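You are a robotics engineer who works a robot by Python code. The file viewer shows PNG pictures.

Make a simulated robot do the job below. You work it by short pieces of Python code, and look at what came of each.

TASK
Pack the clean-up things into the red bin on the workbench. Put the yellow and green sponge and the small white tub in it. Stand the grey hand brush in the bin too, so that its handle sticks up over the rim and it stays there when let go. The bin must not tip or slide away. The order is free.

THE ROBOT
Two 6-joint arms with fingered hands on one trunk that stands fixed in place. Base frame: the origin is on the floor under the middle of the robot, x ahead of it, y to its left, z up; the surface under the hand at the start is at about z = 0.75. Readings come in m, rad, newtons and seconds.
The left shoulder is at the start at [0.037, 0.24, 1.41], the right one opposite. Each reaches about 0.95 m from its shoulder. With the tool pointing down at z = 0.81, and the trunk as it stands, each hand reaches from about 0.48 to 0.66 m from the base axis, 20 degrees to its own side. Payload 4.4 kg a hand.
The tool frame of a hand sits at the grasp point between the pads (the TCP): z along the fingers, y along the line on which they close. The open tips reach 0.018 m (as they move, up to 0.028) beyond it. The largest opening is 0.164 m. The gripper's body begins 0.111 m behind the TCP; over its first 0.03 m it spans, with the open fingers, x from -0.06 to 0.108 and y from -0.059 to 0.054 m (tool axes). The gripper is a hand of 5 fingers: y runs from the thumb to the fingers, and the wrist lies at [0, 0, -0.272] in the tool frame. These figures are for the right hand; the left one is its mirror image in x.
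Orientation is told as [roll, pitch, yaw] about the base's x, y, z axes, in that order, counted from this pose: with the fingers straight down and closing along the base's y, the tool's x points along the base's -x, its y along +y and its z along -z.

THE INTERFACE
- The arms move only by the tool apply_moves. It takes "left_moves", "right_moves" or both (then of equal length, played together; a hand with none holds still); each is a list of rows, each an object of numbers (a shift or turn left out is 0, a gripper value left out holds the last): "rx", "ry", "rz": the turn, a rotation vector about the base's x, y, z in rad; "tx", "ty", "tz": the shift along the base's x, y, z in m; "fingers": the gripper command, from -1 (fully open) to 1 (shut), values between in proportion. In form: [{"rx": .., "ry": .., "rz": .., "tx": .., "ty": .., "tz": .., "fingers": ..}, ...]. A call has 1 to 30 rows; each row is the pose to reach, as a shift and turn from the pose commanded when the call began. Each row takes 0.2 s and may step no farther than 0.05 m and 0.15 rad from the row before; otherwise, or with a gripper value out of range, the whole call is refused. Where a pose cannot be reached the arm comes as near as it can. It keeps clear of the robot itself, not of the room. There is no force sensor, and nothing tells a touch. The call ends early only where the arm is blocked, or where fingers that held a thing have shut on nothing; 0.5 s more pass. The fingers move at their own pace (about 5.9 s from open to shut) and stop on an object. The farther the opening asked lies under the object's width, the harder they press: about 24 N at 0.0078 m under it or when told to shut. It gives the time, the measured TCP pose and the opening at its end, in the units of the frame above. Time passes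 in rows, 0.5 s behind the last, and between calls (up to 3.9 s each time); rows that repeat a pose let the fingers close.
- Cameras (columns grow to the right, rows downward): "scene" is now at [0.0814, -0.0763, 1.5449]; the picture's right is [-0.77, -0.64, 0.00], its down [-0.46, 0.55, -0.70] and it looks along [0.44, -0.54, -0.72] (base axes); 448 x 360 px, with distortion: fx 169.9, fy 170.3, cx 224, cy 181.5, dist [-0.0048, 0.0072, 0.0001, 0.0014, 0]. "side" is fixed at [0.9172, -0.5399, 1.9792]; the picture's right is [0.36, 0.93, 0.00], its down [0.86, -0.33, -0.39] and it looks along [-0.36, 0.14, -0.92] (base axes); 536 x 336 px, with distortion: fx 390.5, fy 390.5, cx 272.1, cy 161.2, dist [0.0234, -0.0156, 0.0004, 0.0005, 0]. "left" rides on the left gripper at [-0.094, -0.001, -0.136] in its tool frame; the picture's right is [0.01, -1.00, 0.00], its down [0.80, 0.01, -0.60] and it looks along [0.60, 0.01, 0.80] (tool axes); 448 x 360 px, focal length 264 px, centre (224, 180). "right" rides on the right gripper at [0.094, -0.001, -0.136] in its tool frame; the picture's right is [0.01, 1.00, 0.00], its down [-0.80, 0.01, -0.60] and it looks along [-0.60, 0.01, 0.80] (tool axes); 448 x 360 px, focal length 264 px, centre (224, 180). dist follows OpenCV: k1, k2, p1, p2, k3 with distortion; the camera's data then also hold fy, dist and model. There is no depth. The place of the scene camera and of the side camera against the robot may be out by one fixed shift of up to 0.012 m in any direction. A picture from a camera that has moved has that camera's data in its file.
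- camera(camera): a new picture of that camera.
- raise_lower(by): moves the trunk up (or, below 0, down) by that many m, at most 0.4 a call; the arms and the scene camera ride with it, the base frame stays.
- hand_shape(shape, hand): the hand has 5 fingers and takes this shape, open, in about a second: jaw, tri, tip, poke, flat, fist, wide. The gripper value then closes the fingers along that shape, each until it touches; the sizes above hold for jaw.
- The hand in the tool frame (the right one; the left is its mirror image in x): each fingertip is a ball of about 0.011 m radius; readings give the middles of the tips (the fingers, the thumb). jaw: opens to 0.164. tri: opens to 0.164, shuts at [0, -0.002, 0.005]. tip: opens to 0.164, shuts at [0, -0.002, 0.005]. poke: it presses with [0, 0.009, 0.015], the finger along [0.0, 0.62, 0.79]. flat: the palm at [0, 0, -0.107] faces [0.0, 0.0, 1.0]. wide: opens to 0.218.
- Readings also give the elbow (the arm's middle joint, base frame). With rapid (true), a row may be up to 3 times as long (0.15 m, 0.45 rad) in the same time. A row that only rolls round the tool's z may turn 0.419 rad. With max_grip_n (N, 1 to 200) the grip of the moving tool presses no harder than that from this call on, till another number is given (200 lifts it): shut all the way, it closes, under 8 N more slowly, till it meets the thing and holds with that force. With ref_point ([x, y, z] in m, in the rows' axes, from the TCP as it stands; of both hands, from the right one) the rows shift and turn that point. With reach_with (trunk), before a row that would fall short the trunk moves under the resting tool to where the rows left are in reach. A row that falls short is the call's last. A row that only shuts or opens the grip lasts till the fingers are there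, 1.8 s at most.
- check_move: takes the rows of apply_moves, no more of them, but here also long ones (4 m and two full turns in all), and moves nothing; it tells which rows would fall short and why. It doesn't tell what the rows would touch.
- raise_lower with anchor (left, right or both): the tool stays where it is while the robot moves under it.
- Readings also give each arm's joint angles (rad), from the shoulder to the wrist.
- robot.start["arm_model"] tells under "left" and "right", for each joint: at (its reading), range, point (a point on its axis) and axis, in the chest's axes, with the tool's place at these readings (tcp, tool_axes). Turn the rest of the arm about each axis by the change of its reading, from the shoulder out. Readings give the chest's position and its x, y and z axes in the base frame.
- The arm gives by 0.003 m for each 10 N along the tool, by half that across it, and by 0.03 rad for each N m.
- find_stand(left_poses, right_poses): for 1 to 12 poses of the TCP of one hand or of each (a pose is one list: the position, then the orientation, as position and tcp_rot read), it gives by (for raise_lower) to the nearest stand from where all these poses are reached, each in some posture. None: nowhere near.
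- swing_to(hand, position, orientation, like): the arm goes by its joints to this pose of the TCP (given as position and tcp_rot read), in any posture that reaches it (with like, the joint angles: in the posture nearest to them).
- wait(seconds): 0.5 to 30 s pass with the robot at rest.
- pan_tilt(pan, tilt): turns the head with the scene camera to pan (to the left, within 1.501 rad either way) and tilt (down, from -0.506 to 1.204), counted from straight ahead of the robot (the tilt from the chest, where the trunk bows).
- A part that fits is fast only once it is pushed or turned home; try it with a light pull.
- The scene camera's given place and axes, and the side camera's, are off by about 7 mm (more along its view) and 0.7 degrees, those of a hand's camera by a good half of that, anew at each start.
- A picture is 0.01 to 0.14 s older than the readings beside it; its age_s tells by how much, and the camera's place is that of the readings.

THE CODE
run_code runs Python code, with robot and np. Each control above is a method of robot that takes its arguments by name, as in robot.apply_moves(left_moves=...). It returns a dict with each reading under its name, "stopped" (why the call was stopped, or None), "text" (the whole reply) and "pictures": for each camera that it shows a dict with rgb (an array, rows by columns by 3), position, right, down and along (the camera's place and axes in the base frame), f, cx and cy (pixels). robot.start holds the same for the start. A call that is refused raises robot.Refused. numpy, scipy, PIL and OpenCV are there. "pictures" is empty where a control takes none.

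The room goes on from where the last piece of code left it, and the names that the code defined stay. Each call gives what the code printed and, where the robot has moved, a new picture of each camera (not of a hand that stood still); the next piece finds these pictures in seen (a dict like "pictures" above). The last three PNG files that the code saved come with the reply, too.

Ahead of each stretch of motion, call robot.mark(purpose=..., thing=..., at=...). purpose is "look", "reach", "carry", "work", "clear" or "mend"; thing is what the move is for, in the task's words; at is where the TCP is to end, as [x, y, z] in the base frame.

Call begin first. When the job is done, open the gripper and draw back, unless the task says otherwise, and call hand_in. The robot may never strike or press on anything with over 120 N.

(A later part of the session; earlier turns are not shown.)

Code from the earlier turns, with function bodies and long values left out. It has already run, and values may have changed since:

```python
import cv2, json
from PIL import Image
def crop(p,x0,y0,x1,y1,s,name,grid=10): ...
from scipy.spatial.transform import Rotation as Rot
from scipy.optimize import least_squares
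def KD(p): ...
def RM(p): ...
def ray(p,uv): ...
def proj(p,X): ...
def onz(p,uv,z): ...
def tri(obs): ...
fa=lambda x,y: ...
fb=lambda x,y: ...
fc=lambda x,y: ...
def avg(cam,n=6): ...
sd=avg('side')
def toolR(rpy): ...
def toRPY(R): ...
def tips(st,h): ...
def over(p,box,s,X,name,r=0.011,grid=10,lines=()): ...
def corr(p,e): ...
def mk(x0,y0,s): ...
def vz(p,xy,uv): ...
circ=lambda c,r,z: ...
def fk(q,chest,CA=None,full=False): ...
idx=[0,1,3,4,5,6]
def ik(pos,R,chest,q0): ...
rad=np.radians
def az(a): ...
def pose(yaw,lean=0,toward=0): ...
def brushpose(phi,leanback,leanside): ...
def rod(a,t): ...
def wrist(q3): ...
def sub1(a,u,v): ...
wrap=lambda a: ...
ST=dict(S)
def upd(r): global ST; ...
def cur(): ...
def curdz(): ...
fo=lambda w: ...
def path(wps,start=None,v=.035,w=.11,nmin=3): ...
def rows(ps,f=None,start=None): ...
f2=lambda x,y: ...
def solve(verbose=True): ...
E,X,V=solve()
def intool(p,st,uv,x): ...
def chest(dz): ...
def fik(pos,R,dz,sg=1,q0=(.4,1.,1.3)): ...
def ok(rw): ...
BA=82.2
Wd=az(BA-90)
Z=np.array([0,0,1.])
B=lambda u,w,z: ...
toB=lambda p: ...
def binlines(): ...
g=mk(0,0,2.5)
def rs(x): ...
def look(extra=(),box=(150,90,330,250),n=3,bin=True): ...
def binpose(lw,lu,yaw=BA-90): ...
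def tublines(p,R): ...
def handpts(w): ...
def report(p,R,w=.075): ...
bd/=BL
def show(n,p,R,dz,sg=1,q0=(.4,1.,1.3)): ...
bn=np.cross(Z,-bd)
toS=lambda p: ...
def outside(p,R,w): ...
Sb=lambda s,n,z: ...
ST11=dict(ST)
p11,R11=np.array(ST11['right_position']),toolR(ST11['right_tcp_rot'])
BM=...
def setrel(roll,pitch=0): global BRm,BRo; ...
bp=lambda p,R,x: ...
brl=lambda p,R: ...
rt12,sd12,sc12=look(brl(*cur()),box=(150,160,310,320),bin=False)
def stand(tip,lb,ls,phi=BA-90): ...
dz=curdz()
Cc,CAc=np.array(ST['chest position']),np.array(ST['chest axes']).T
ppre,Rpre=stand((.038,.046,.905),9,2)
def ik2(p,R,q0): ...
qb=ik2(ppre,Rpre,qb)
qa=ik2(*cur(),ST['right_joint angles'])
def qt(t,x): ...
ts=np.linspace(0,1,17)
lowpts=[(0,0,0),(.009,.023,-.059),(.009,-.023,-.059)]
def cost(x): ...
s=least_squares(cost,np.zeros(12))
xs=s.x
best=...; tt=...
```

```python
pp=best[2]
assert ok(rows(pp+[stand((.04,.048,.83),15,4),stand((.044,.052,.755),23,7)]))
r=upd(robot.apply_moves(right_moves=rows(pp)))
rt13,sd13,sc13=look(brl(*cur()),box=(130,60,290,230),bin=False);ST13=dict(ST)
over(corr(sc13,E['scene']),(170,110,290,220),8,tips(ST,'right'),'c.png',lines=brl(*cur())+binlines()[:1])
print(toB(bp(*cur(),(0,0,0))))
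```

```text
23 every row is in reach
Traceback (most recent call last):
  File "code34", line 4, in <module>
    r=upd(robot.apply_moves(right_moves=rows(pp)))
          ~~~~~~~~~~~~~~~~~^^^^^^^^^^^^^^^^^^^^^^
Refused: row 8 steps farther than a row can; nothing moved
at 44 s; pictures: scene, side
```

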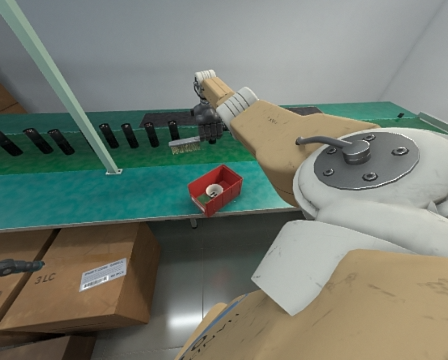

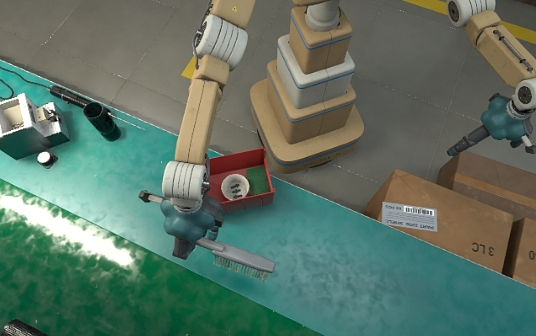

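```python
cand=[]
for n in range(23,28):
    vel=np.minimum(1,np.minimum(np.arange(n)+.7,n-np.arange(n)-.4)/3);tt=np.cumsum(vel)/vel.sum()
    pp=[fk(qt(t,xs),Cc,CAc) for t in tt]; rv=np.array([[d[k] for k in('rx','ry','rz')] for d in rows(pp)])
    step=np.linalg.norm(np.diff(rv,axis=0),axis=1).max(); m=min(abs(qt(t,xs)[5]) for t in tt); print(n,step,m)
    if step<.148: cand.append((m,n,pp))
pp=max(cand,key=lambda c:c[0])[2]
assert ok(rows(pp+[stand((.04,.048,.83),15,4),stand((.044,.052,.755),23,7)]))
r=upd(robot.apply_moves(right_moves=rows(pp)))
rt13,sd13,sc13=look(brl(*cur()),box=(130,60,290,230),bin=False);ST13=dict(ST)
over(corr(sc13,E['scene']),(170,110,290,220),8,tips(ST,'right'),'c.png',lines=brl(*cur())+binlines()[:1])
print(toB(bp(*cur(),(0,0,0))))
```

```text
23 0.1382912538288863 0.06571651618693586
24 0.13180319850499306 0.04825985049984244
25 0.125955416006159 0.02261329836629261
26 0.12048136529326359 0.08116726982187081
27 0.11557929755022456 0.01399845364272359
28 every row is in reach
stopped None t 49.9 pos [0.4022, -0.5768, 1.1174] rot [-2.778, 1.432, 0.244] w 0.0213 
 q [-0.86, 1.323, 0.0, 2.005, -1.599, -0.883, -1.885] chest [0.0073, -0.0037, 1.3418] 
 tips [[0.0433, 0.02, 0.0059], [0.0145, 0.0201, 0.0055], [-0.0138, 0.0191, 0.0059], [-0.0426, 0.0206, 0.006], [-0.0002, -0.0218, 0.0013]]
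[0.0411 0.0418 0.9054]
at 50 s; pictures: scene, right, side, a.png, b.png, c.png
```

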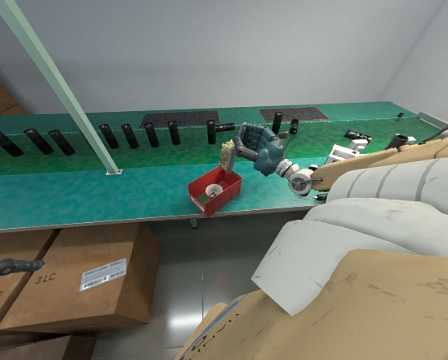

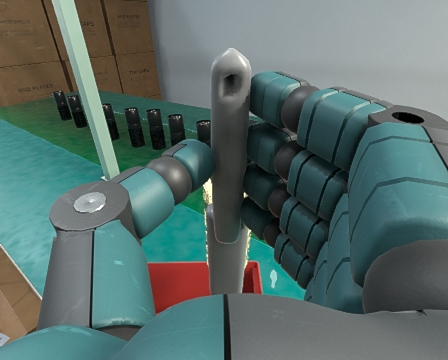

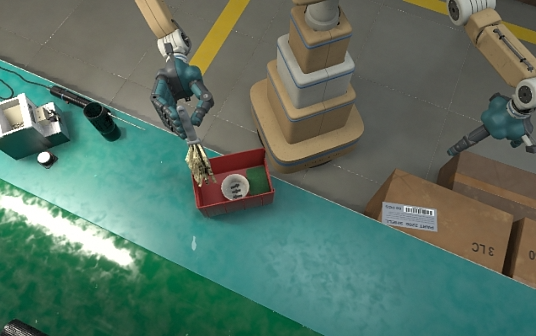

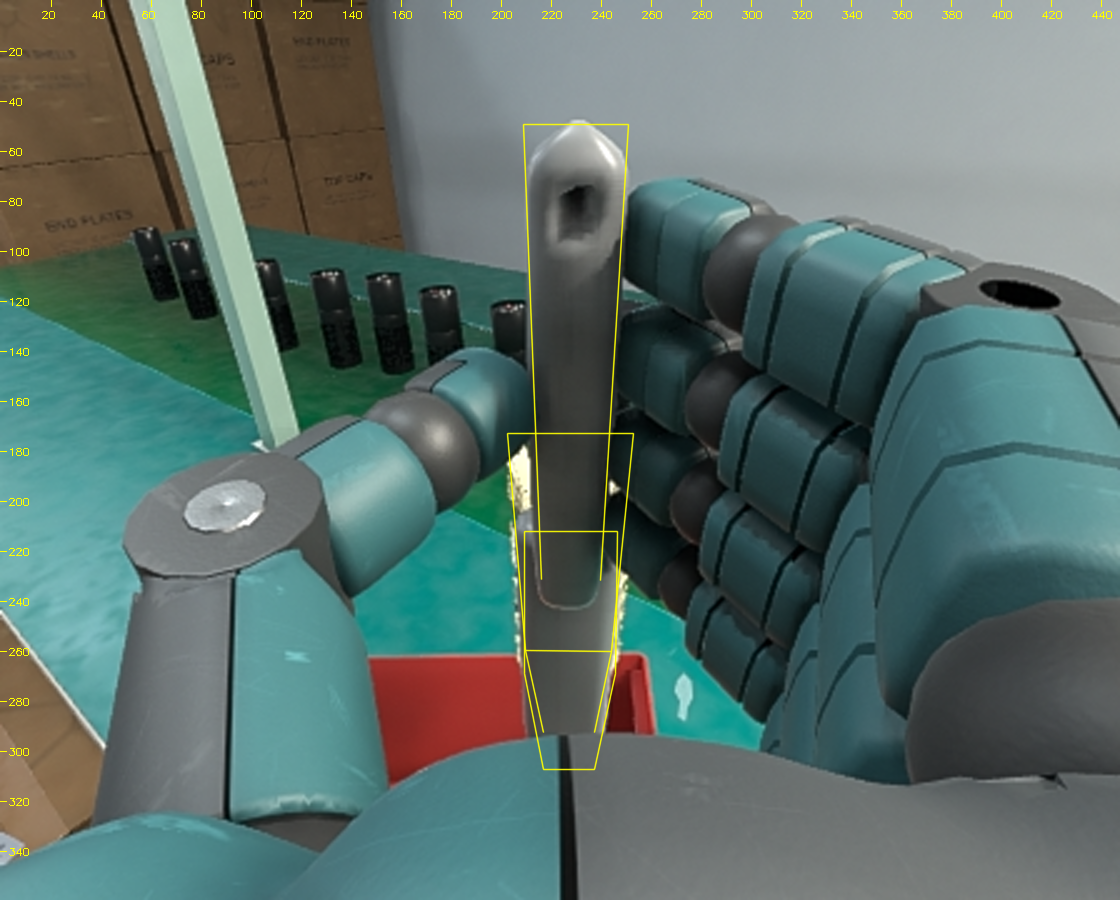

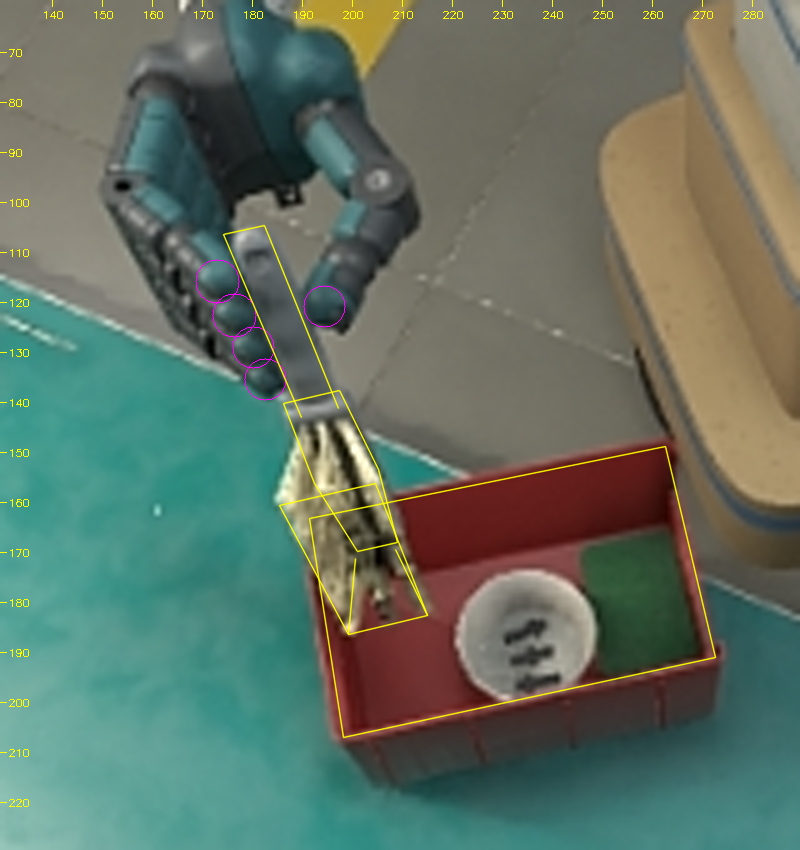

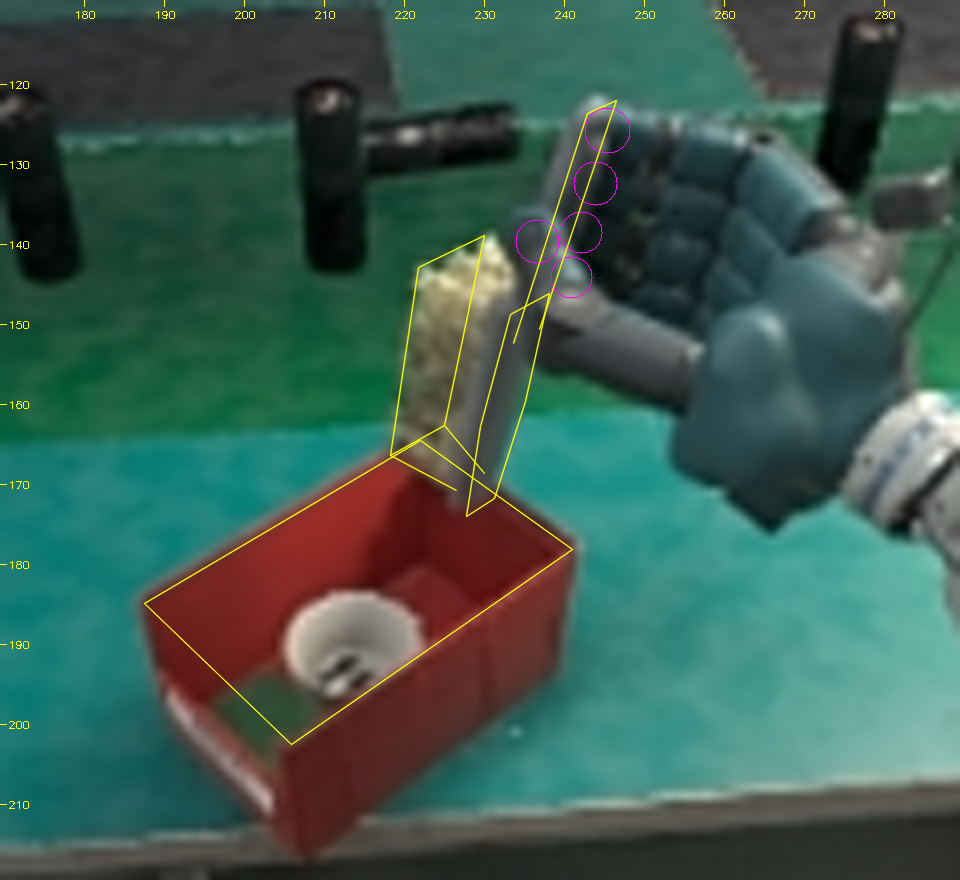

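```python
setrel(13,3.0)
tipgoal=(.043,.052,.7555)
wps=[stand((.041,.047,.86),12,2),stand((.042,.050,.80),18,2.5),stand(tipgoal,23,3)]
ps=path(wps,v=.02,w=.05)
tubc=np.array([.116,.083])
for p,R in ps:
    Q=np.array([toB(bp(p,R,(s_,n*hw,h))) for s_ in np.linspace(.005,.155,31) for n in(-1,1) for h,hw in((0,.017),(-.03,.018),(-.045,.021),(-.059,.025))]);I=Q[Q[:,2]<.872];J=Q[Q[:,2]<.809]
    if len(I):print(toB(bp(p,R,(0,0,0))).round(3),'u min %.3f w %.3f..%.3f'%(I[:,0].min(),I[:,1].min(),I[:,1].max()),'tub',(np.linalg.norm(J[:,:2]-tubc,axis=1).min()-.045).round(3) if len(J) else '')
back=(ps[-1][0]-.10*Wd+.02*Z,ps[-1][1])
ok(rows(ps+[back])); rw=rows(ps); assert ok(rw)
r=upd(robot.apply_moves(right_moves=rw))
rt14,sd14,sc14=look(brl(*cur()),box=(130,60,290,230),bin=False);ST14=dict(ST)
over(corr(sc14,E['scene']),(180,130,300,230),8,tips(ST,'right'),'c.png',lines=brl(*cur())+binlines()[:1])
print(toB(bp(*cur(),(0,0,0))),toB(bp(*cur(),(0.127,0,0))))
```

```text
[0.041 0.048 0.852] u min 0.016 w 0.044..0.104 tub 
[0.041 0.049 0.835] u min 0.015 w 0.040..0.105 tub 
[0.042 0.049 0.818] u min 0.015 w 0.034..0.105 tub 
[0.042 0.05  0.801] u min 0.014 w 0.028..0.105 tub 0.022
[0.042 0.051 0.785] u min 0.014 w 0.020..0.105 tub 0.009
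[0.043 0.051 0.769] u min 0.013 w 0.011..0.105 tub 0.008
[0.043 0.052 0.759] u min 0.013 w 0.006..0.105 tub 0.007
[0.043 0.052 0.756] u min 0.013 w 0.003..0.105 tub 0.006
12 every row is in reach
11 every row is in reach
stopped None t 52.6 pos [0.3629, -0.5693, 0.9508] rot [-3.009, 1.181, 0.002] w 0.0213 
 q [-0.459, 0.581, 0.0, 1.288, -2.639, -1.075, -1.33] chest [0.0073, -0.0026, 1.3405] 
 tips [[0.0433, 0.02, 0.0059], [0.0145, 0.0201, 0.0055], [-0.0138, 0.0191, 0.0059], [-0.0426, 0.0206, 0.006], [-0.0002, -0.0218, 0.0013]]
[0.0436 0.0523 0.7564] [0.0382 0.0028 0.8733]
at 53 s; pictures: scene, right, side, a.png, b.png, c.png
```

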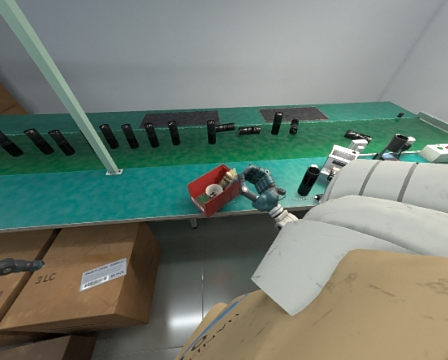

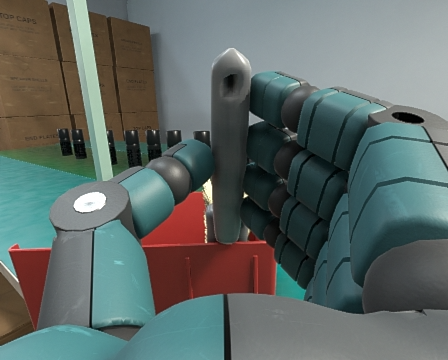

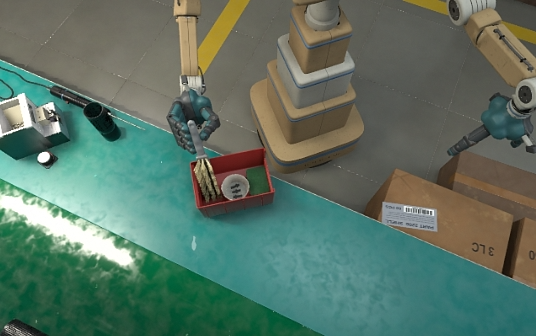

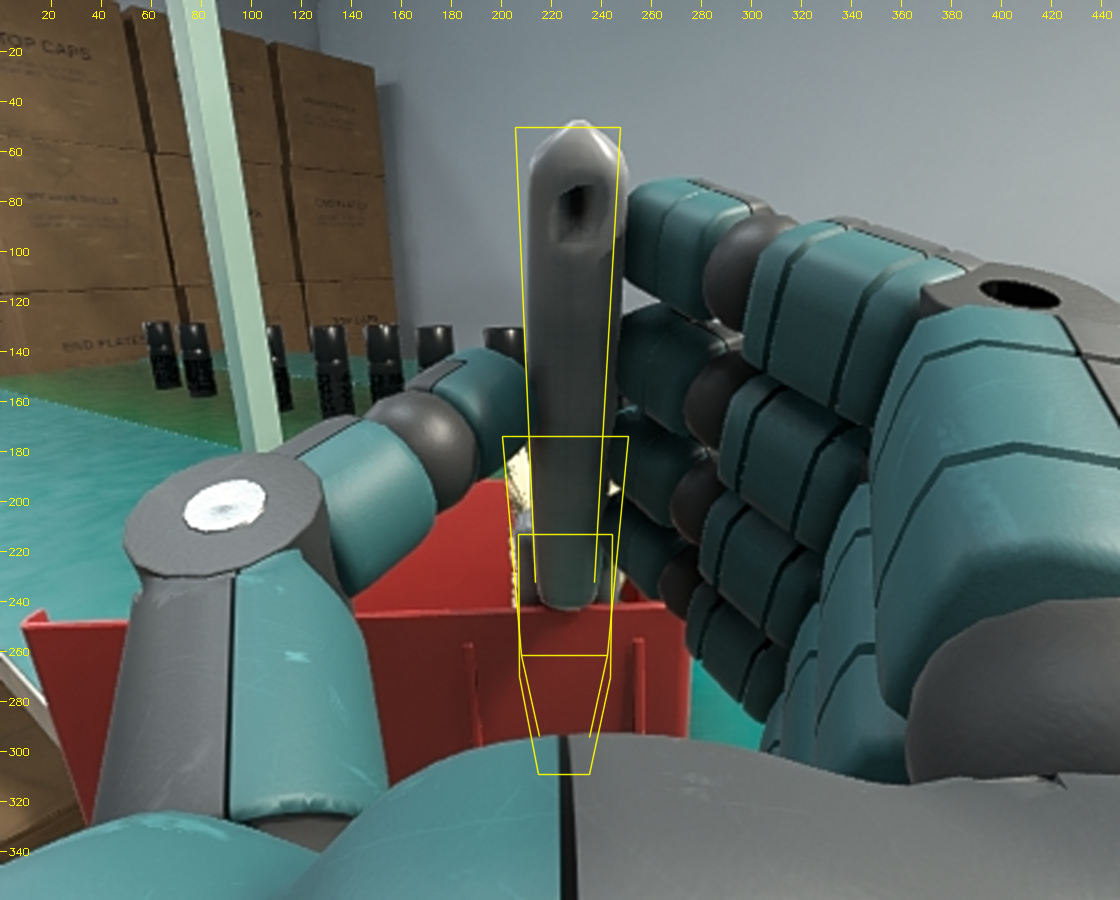

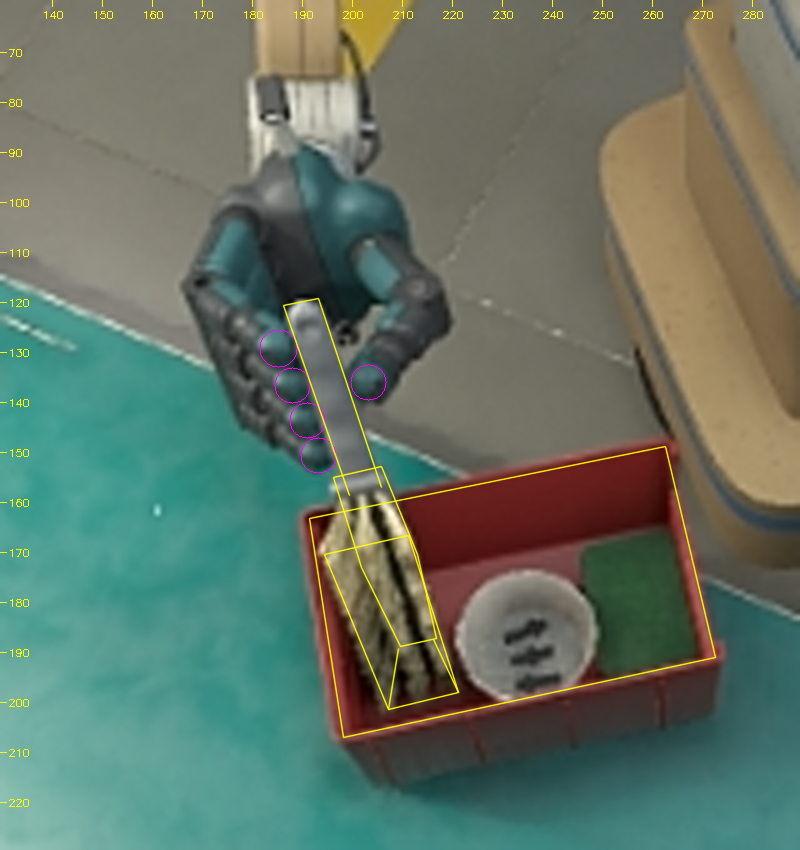

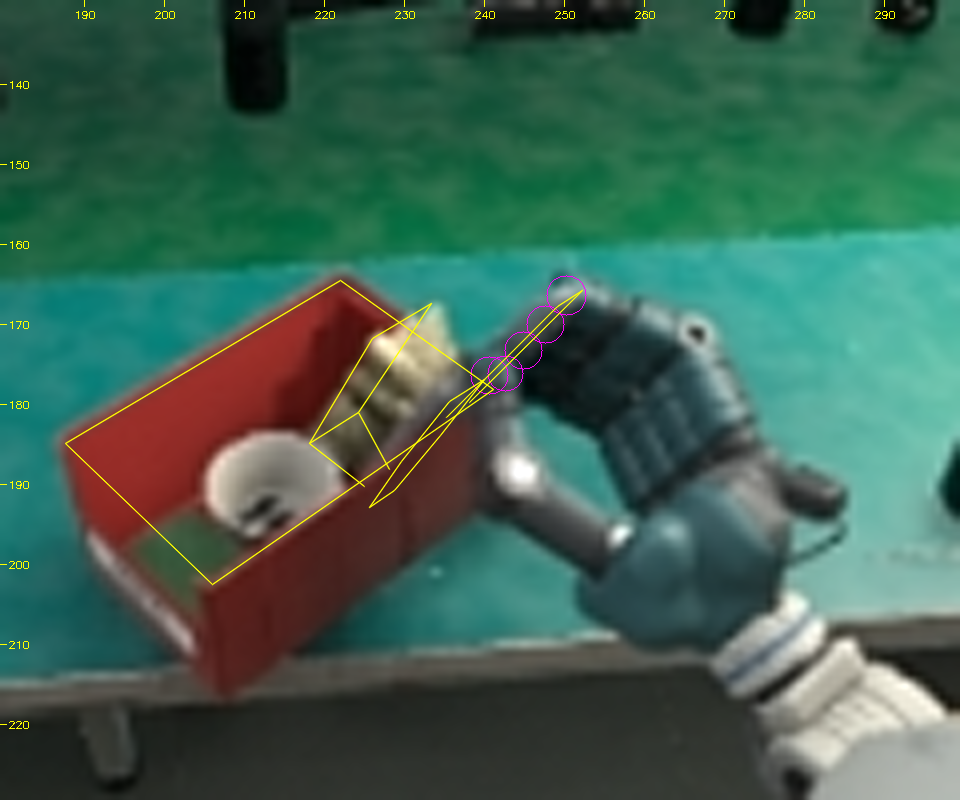

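```python
p14,R14=cur(); pend=p14-.11*Wd+.025*Z
robot.mark(purpose='clear',thing='grey hand brush',at=pend.round(3).tolist())
r=upd(robot.apply_moves(right_moves=[{'fingers':fo(.06)}]))
rt15,sd15,sc15=look(brl(p14,R14),box=(130,60,290,230),bin=False)
```

```text
stopped None t 54.1 pos [0.3616, -0.5714, 0.9509] rot [-3.008, 1.178, 0.002] w 0.0595 
 q [-0.457, 0.581, 0.0, 1.285, -2.637, -1.077, -1.33] chest [0.0069, -0.0024, 1.3405] 
 tips [[0.0433, 0.0409, 0.0055], [0.0143, 0.0399, 0.0053], [-0.0148, 0.0412, 0.0058], [-0.0433, 0.0406, 0.0062], [-0.001, -0.0428, 0.0035]]
at 54 s; pictures: scene, right, side, a.png, b.png
```

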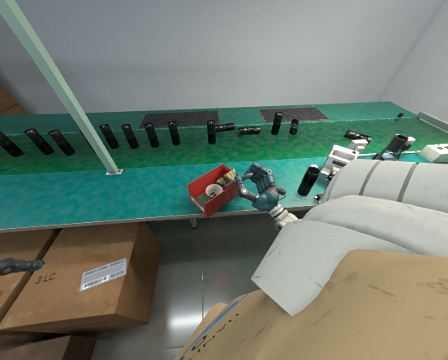

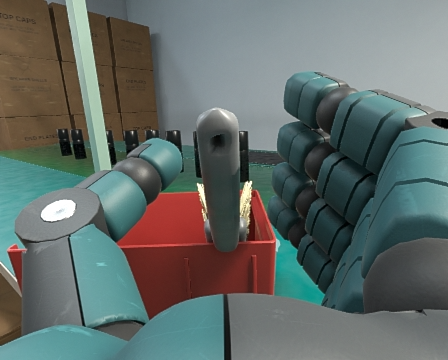

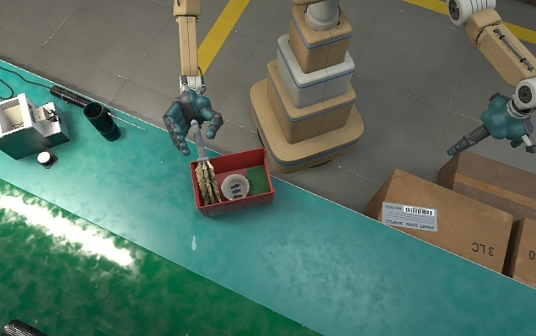

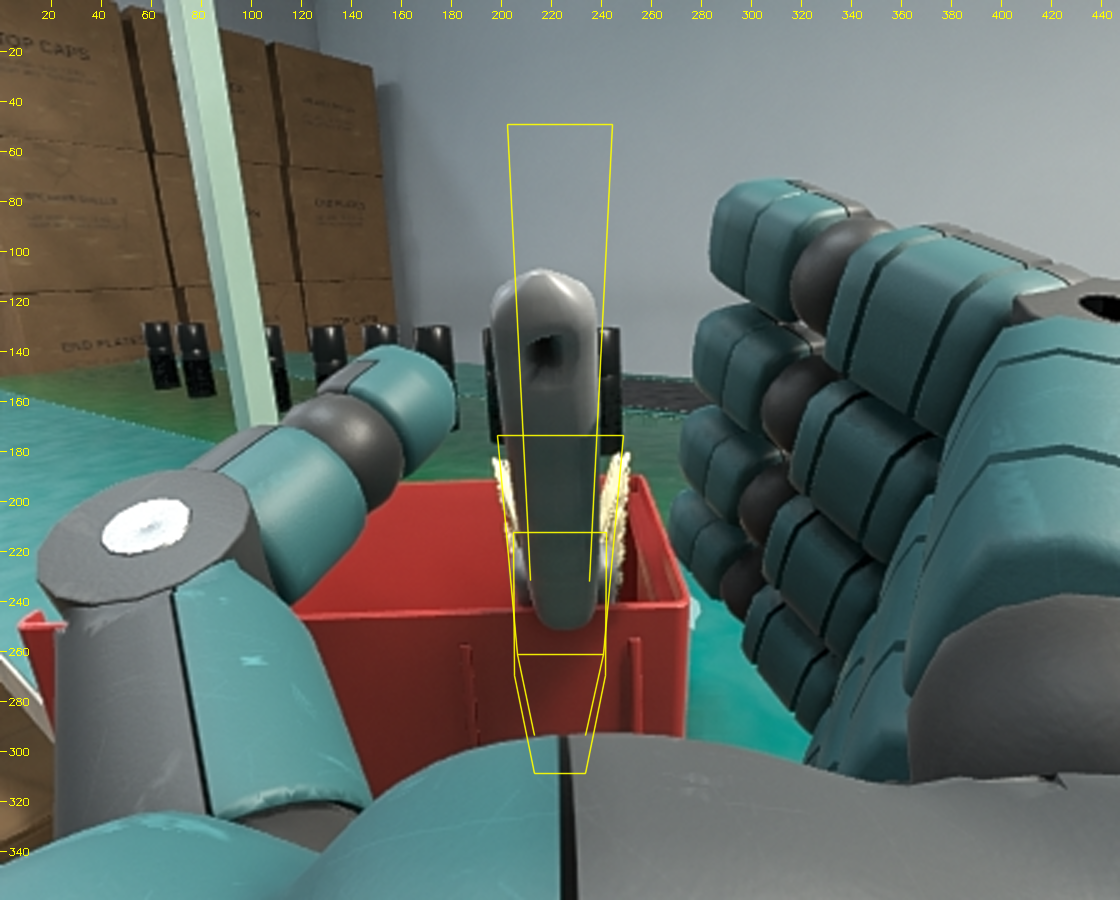

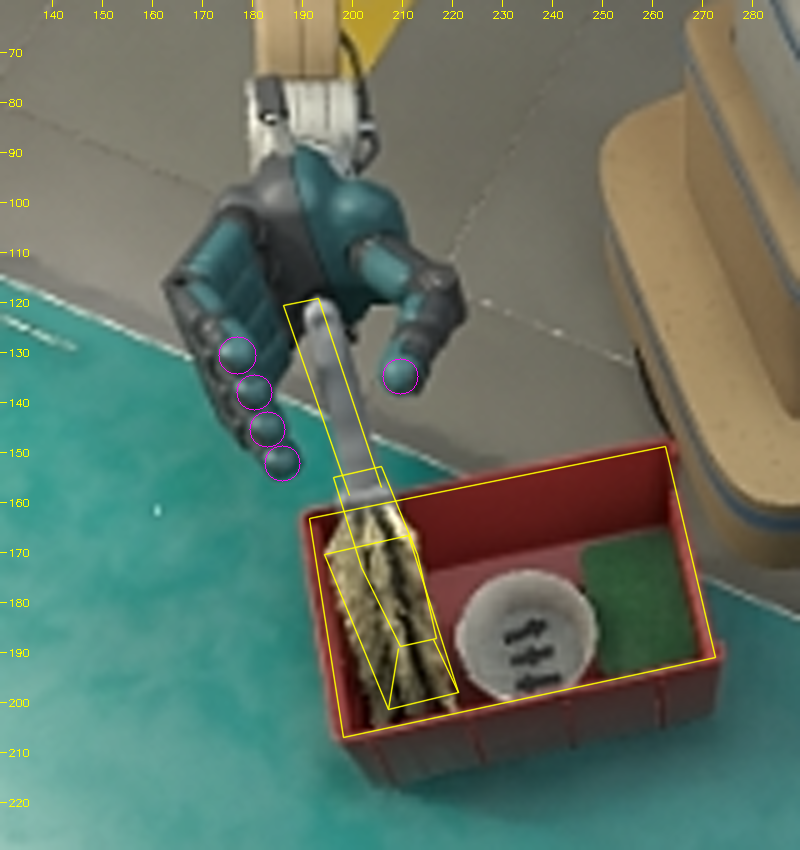

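```python
m=mk(130,60,5)
def bpose(rt_,sd_,e1,e2,n1):
    a,b=corr(rt_,E['right']),corr(sd_,E['side']);e=tri([(a,g(*e1)),(b,m(*e2))]);return toB(e[0]),e[1]
print(bpose(rt14,sd14,(580,122),(303,312),None),bpose(rt15,sd15,(541,272),(316,305),None))
print(np.abs(seen['right']['rgb'].astype(float)-rt15['rgb'])[100:260,190:260].mean())
im=[crop(p,180,105,250,220,7,None) for p in(sd14,sd15)];Image.fromarray(np.hstack(im)).save('a.png')
im=[crop(p,200,155,265,210,9,None) for p in(sc14,sc15)];Image.fromarray(np.hstack(im)).save('b.png')
p15,R15=cur()
for d in[(-.13,.02),(-.14,.04)]:
    ps=path([(p15+d[0]*Wd+d[1]*Z,R15)],v=.025);ok(rows(ps));show('',*ps[-1],curdz(),-1,(-.5,.5,1.3))
```

```text
(array([ 0.0308, -0.0621,  1.0137]), [array([-3.2,  0.7]), array([-0.6,  0.1])]) (array([ 0.0367, -0.0817,  0.9844]), [array([-1.3,  0.1]), array([-0.2,  0. ])])
1.0028273809523809
8 every row is in reach
    [-0.74  0.59  1.42 -2.61 -1.23 -1.33] err 0.000 mar 0.25 el [-0.2  -0.42  1.12]
8 every row is in reach
    [-0.8   0.62  1.5  -2.57 -1.22 -1.35] err 0.000 mar 0.30 el [-0.21 -0.42  1.14]
at 54 s; pictures: scene, side, a.png, b.png
```

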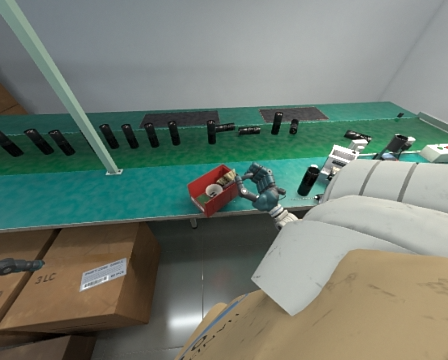

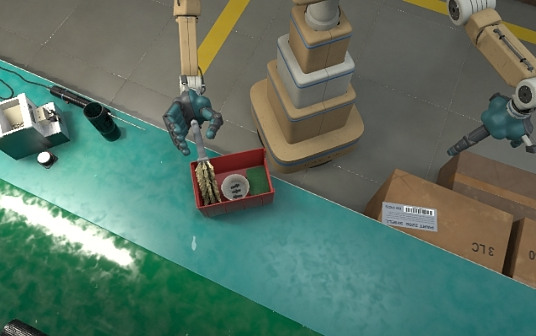

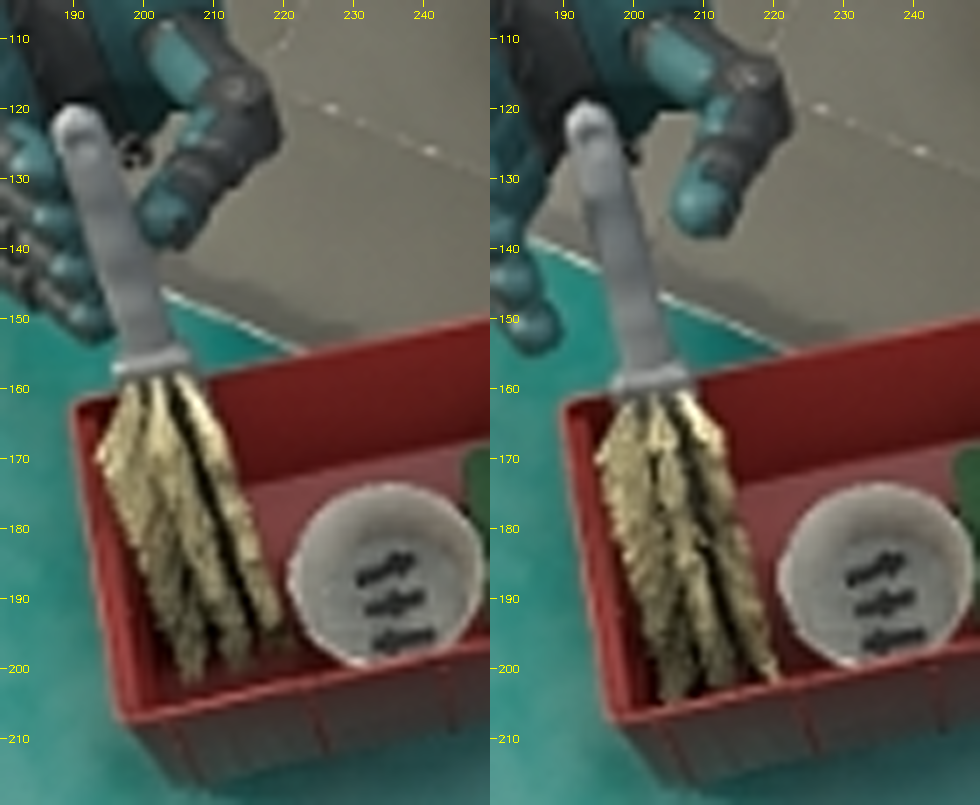

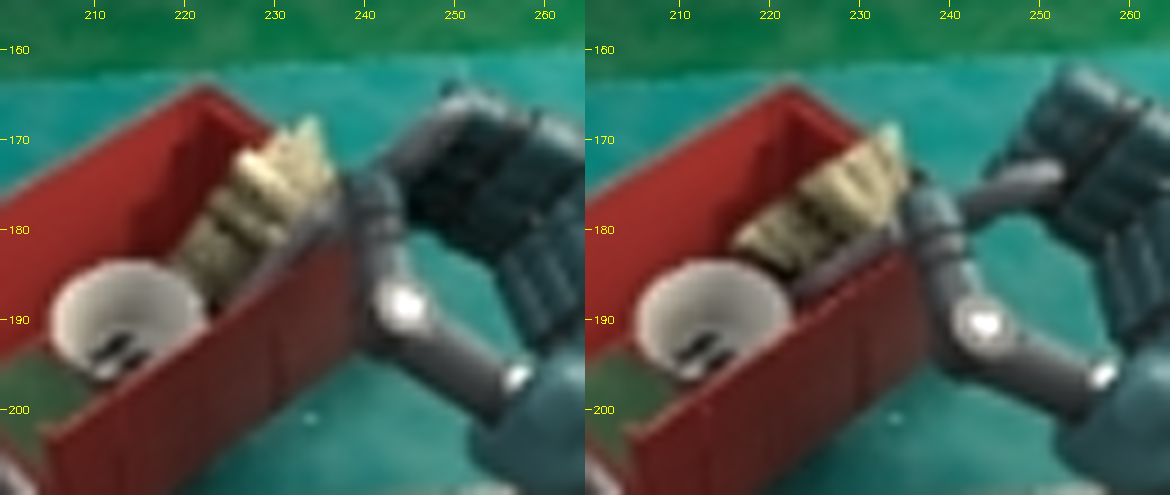

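```python
def fitb(obs):
    def f(x):
        p,R=stand(x[:3],x[3]*100,x[4]*100,BA-90+x[5]*100)
        return np.concatenate([(proj(c,bp(p,R,pt_))[0]-uv)*wt for c,pt_,uv,wt in obs]+[x[4:]*2])
    s=least_squares(f,[.04,.06,.755,.3,0,0],x_scale=.01);return s.x[:3].round(4),(s.x[3:]*100).round(1),np.abs(s.fun).max().round(1)
ka=mk(180,105,7);kb=mk(200,155,9)
a,b,c=corr(rt14,E['right']),corr(sd14,E['side']),corr(sc14,E['scene'])
print(fitb([(a,(.284,0,.013),g(580,122),.4),(a,(.135,0,.004),g(568,608),.4),(b,(.28,0,.013),ka(76,122),1),(b,(.16,0,-.007),ka(152,362),1),(c,(.275,0,.013),kb(465,105),1),(c,(.155,.025,-.059),kb(313,118),1),(b,(.155,.025,-.059),ka(96,462),1),(b,(.009,.023,-.059),ka(190,682),1)]))
a,b,c=corr(rt15,E['right']),corr(sd15,E['side']),corr(sc15,E['scene'])
F=fitb([(a,(.284,0,.013),g(541,272),.4),(a,(.135,0,.004),g(563,629),.4),(b,(.28,0,.013),ka(588-490,116),1),(b,(.16,0,-.007),ka(652-490,379),1),(c,(.275,0,.013),kb(1048-585,172),1),(c,(.155,.025,-.059),kb(893-585,123),1),(c,(.009,-.023,-.059),kb(730-585,243),1),(b,(.155,.025,-.059),ka(596-490,458),1),(b,(.009,-.023,-.059),ka(777-490,675),1)]);print(F)
pq=stand(F[0],F[1][0],F[1][1],BA-90+F[1][2])
im1=over(c,(190,150,270,220),8,[],None,lines=brl(*pq));im2=over(b,(170,105,282,217),5,[],None,lines=brl(*pq));Image.fromarray(np.hstack([im1,im2])).save('a.png')
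```

```text
(array([0.0439, 0.0484, 0.7531]), array([21.5,  3.4, -2.2]), np.float64(1.4))
(array([0.0394, 0.0753, 0.7505]), array([31.9,  0.9, -0.1]), np.float64(2.4))
at 54 s; pictures: a.png
```

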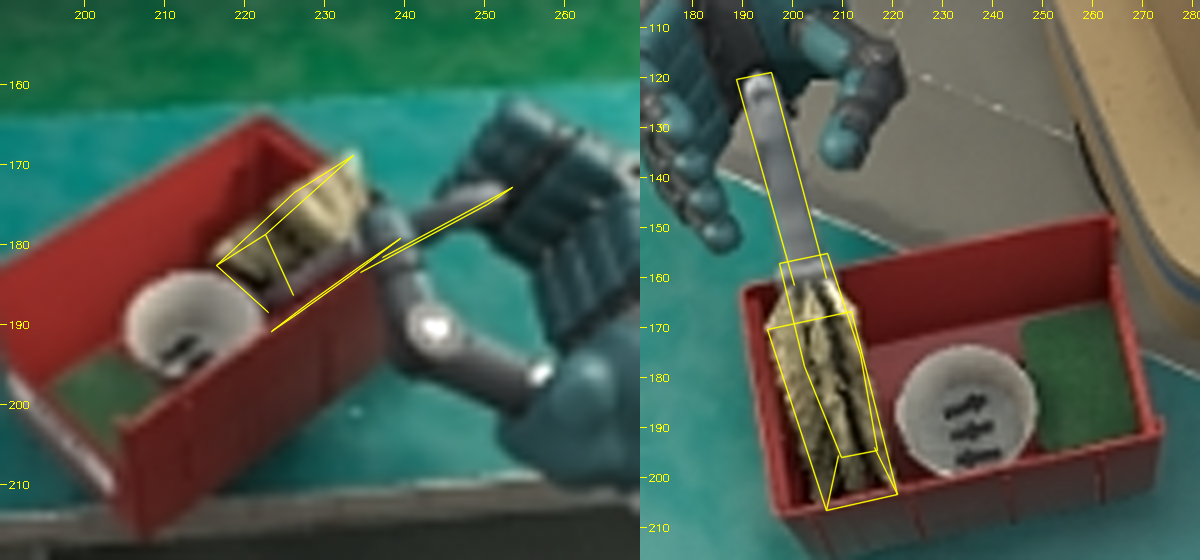

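```python
pend=p15-.15*Wd+.025*Z
ps=path([(pend,R15)],v=.025);rw=rows(ps,-1.);assert ok(rw)
robot.mark(purpose='clear',thing='grey hand brush',at=pend.round(3).tolist())
r=upd(robot.apply_moves(right_moves=rw))
rt16,sd16,sc16=look(brl(*pq),box=(130,60,290,230),bin=True)
im=[crop(p,175,105,285,225,4,None) for p in(sd,sd15,sd16)];Image.fromarray(np.hstack(im)).save('b.png')
d=np.abs(sd16['rgb'].astype(float)-sd['rgb']).max(2);Image.fromarray(cv2.resize(np.clip(d*3,0,255).astype(np.uint8),None,fx=2,fy=2)).save('c.png')
```

```text
9 every row is in reach
stopped None t 56.8 pos [0.2126, -0.5509, 0.9746] rot [-3.008, 1.178, 0.002] w 0.1629 
 q [-0.794, 0.586, 0.0, 1.456, -2.613, -1.253, -1.333] chest [0.0053, -0.0021, 1.3413] 
 tips [[0.0429, 0.0932, 0.0062], [0.0143, 0.0929, 0.0055], [-0.0145, 0.0928, 0.0054], [-0.0427, 0.093, 0.0058], [0.0, -0.096, 0.0043]]
at 57 s; pictures: scene, right, side, a.png, b.png, c.png
```

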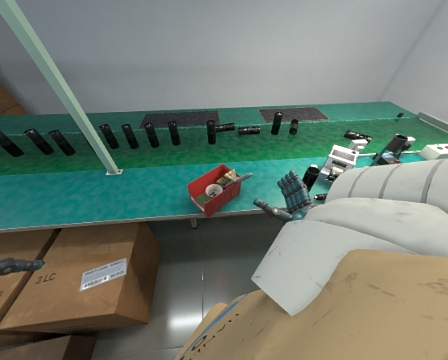

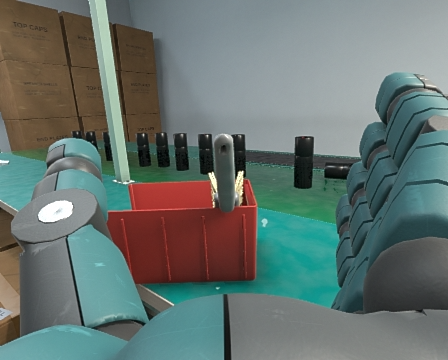

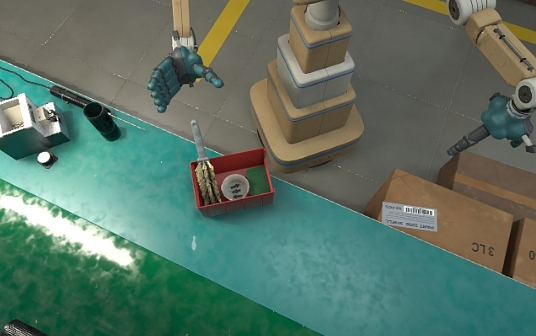

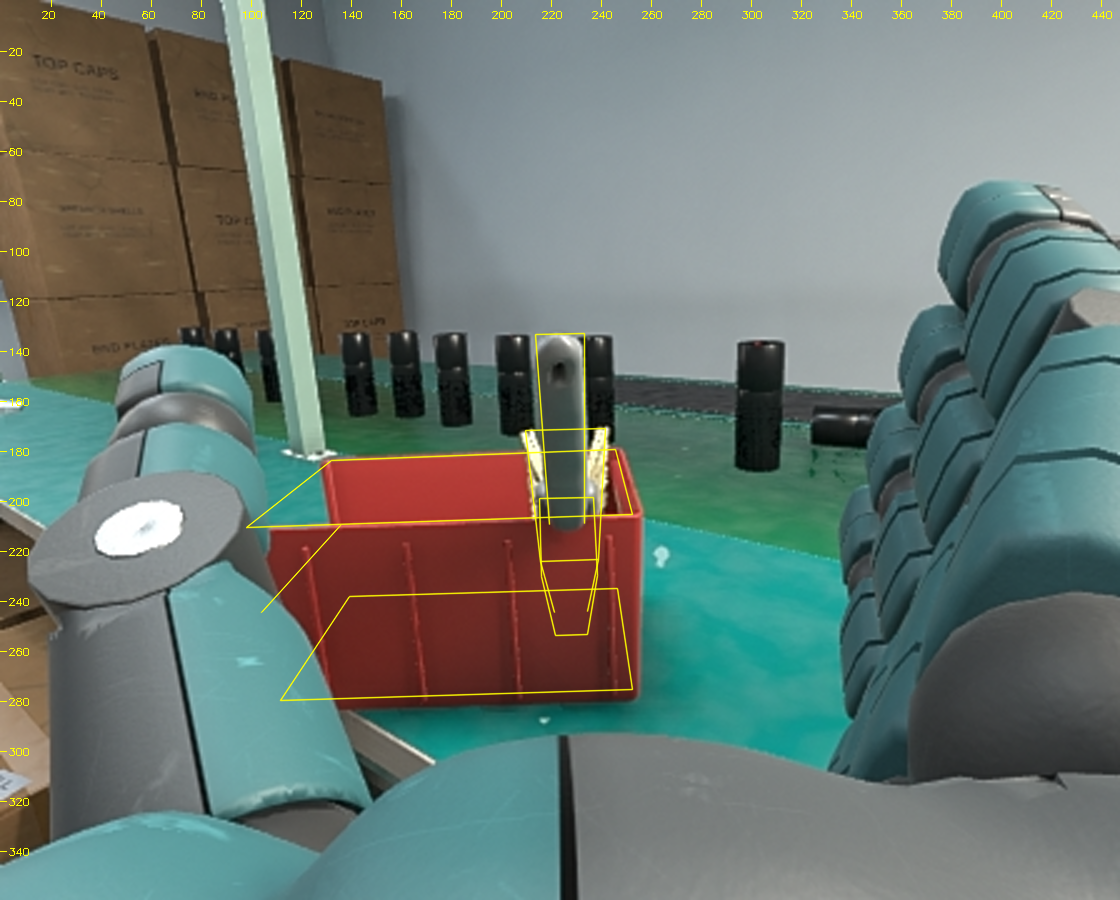

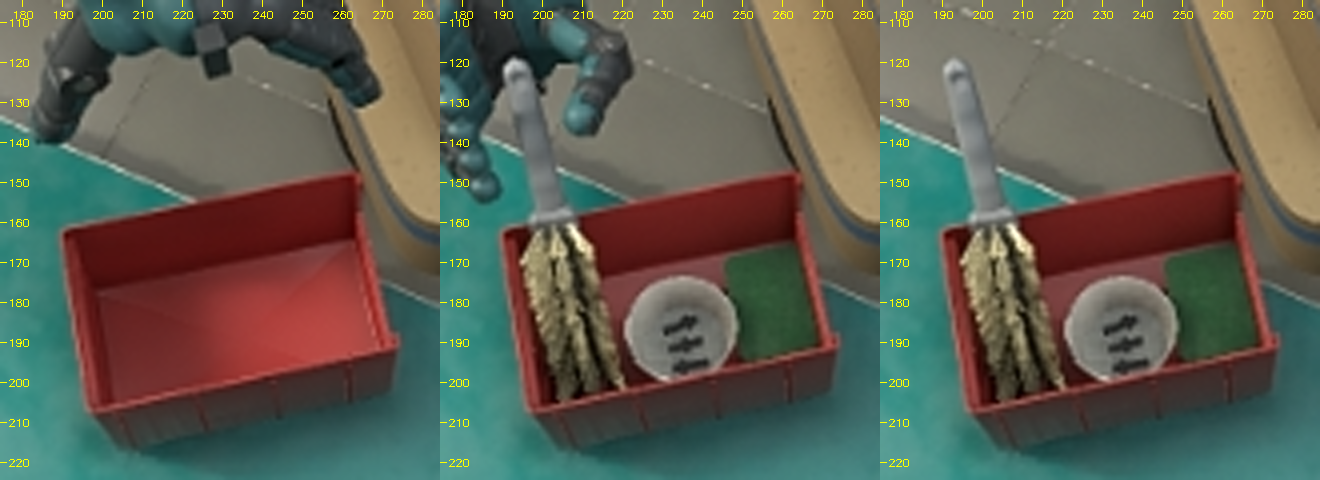

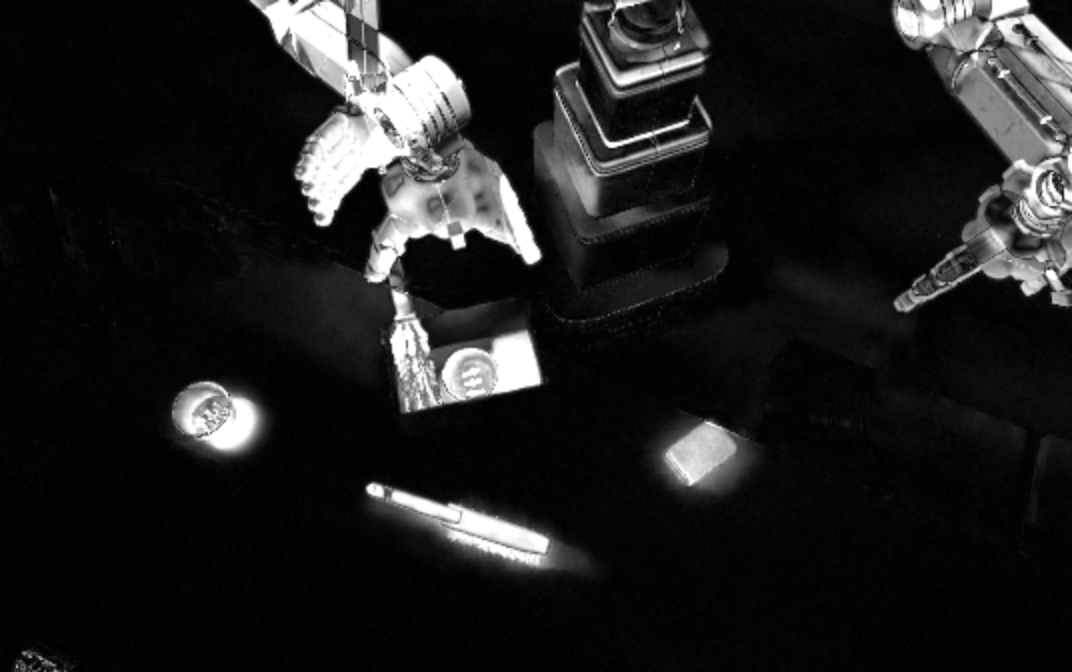

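Request:
hand_in()

```text
Handed in.
```

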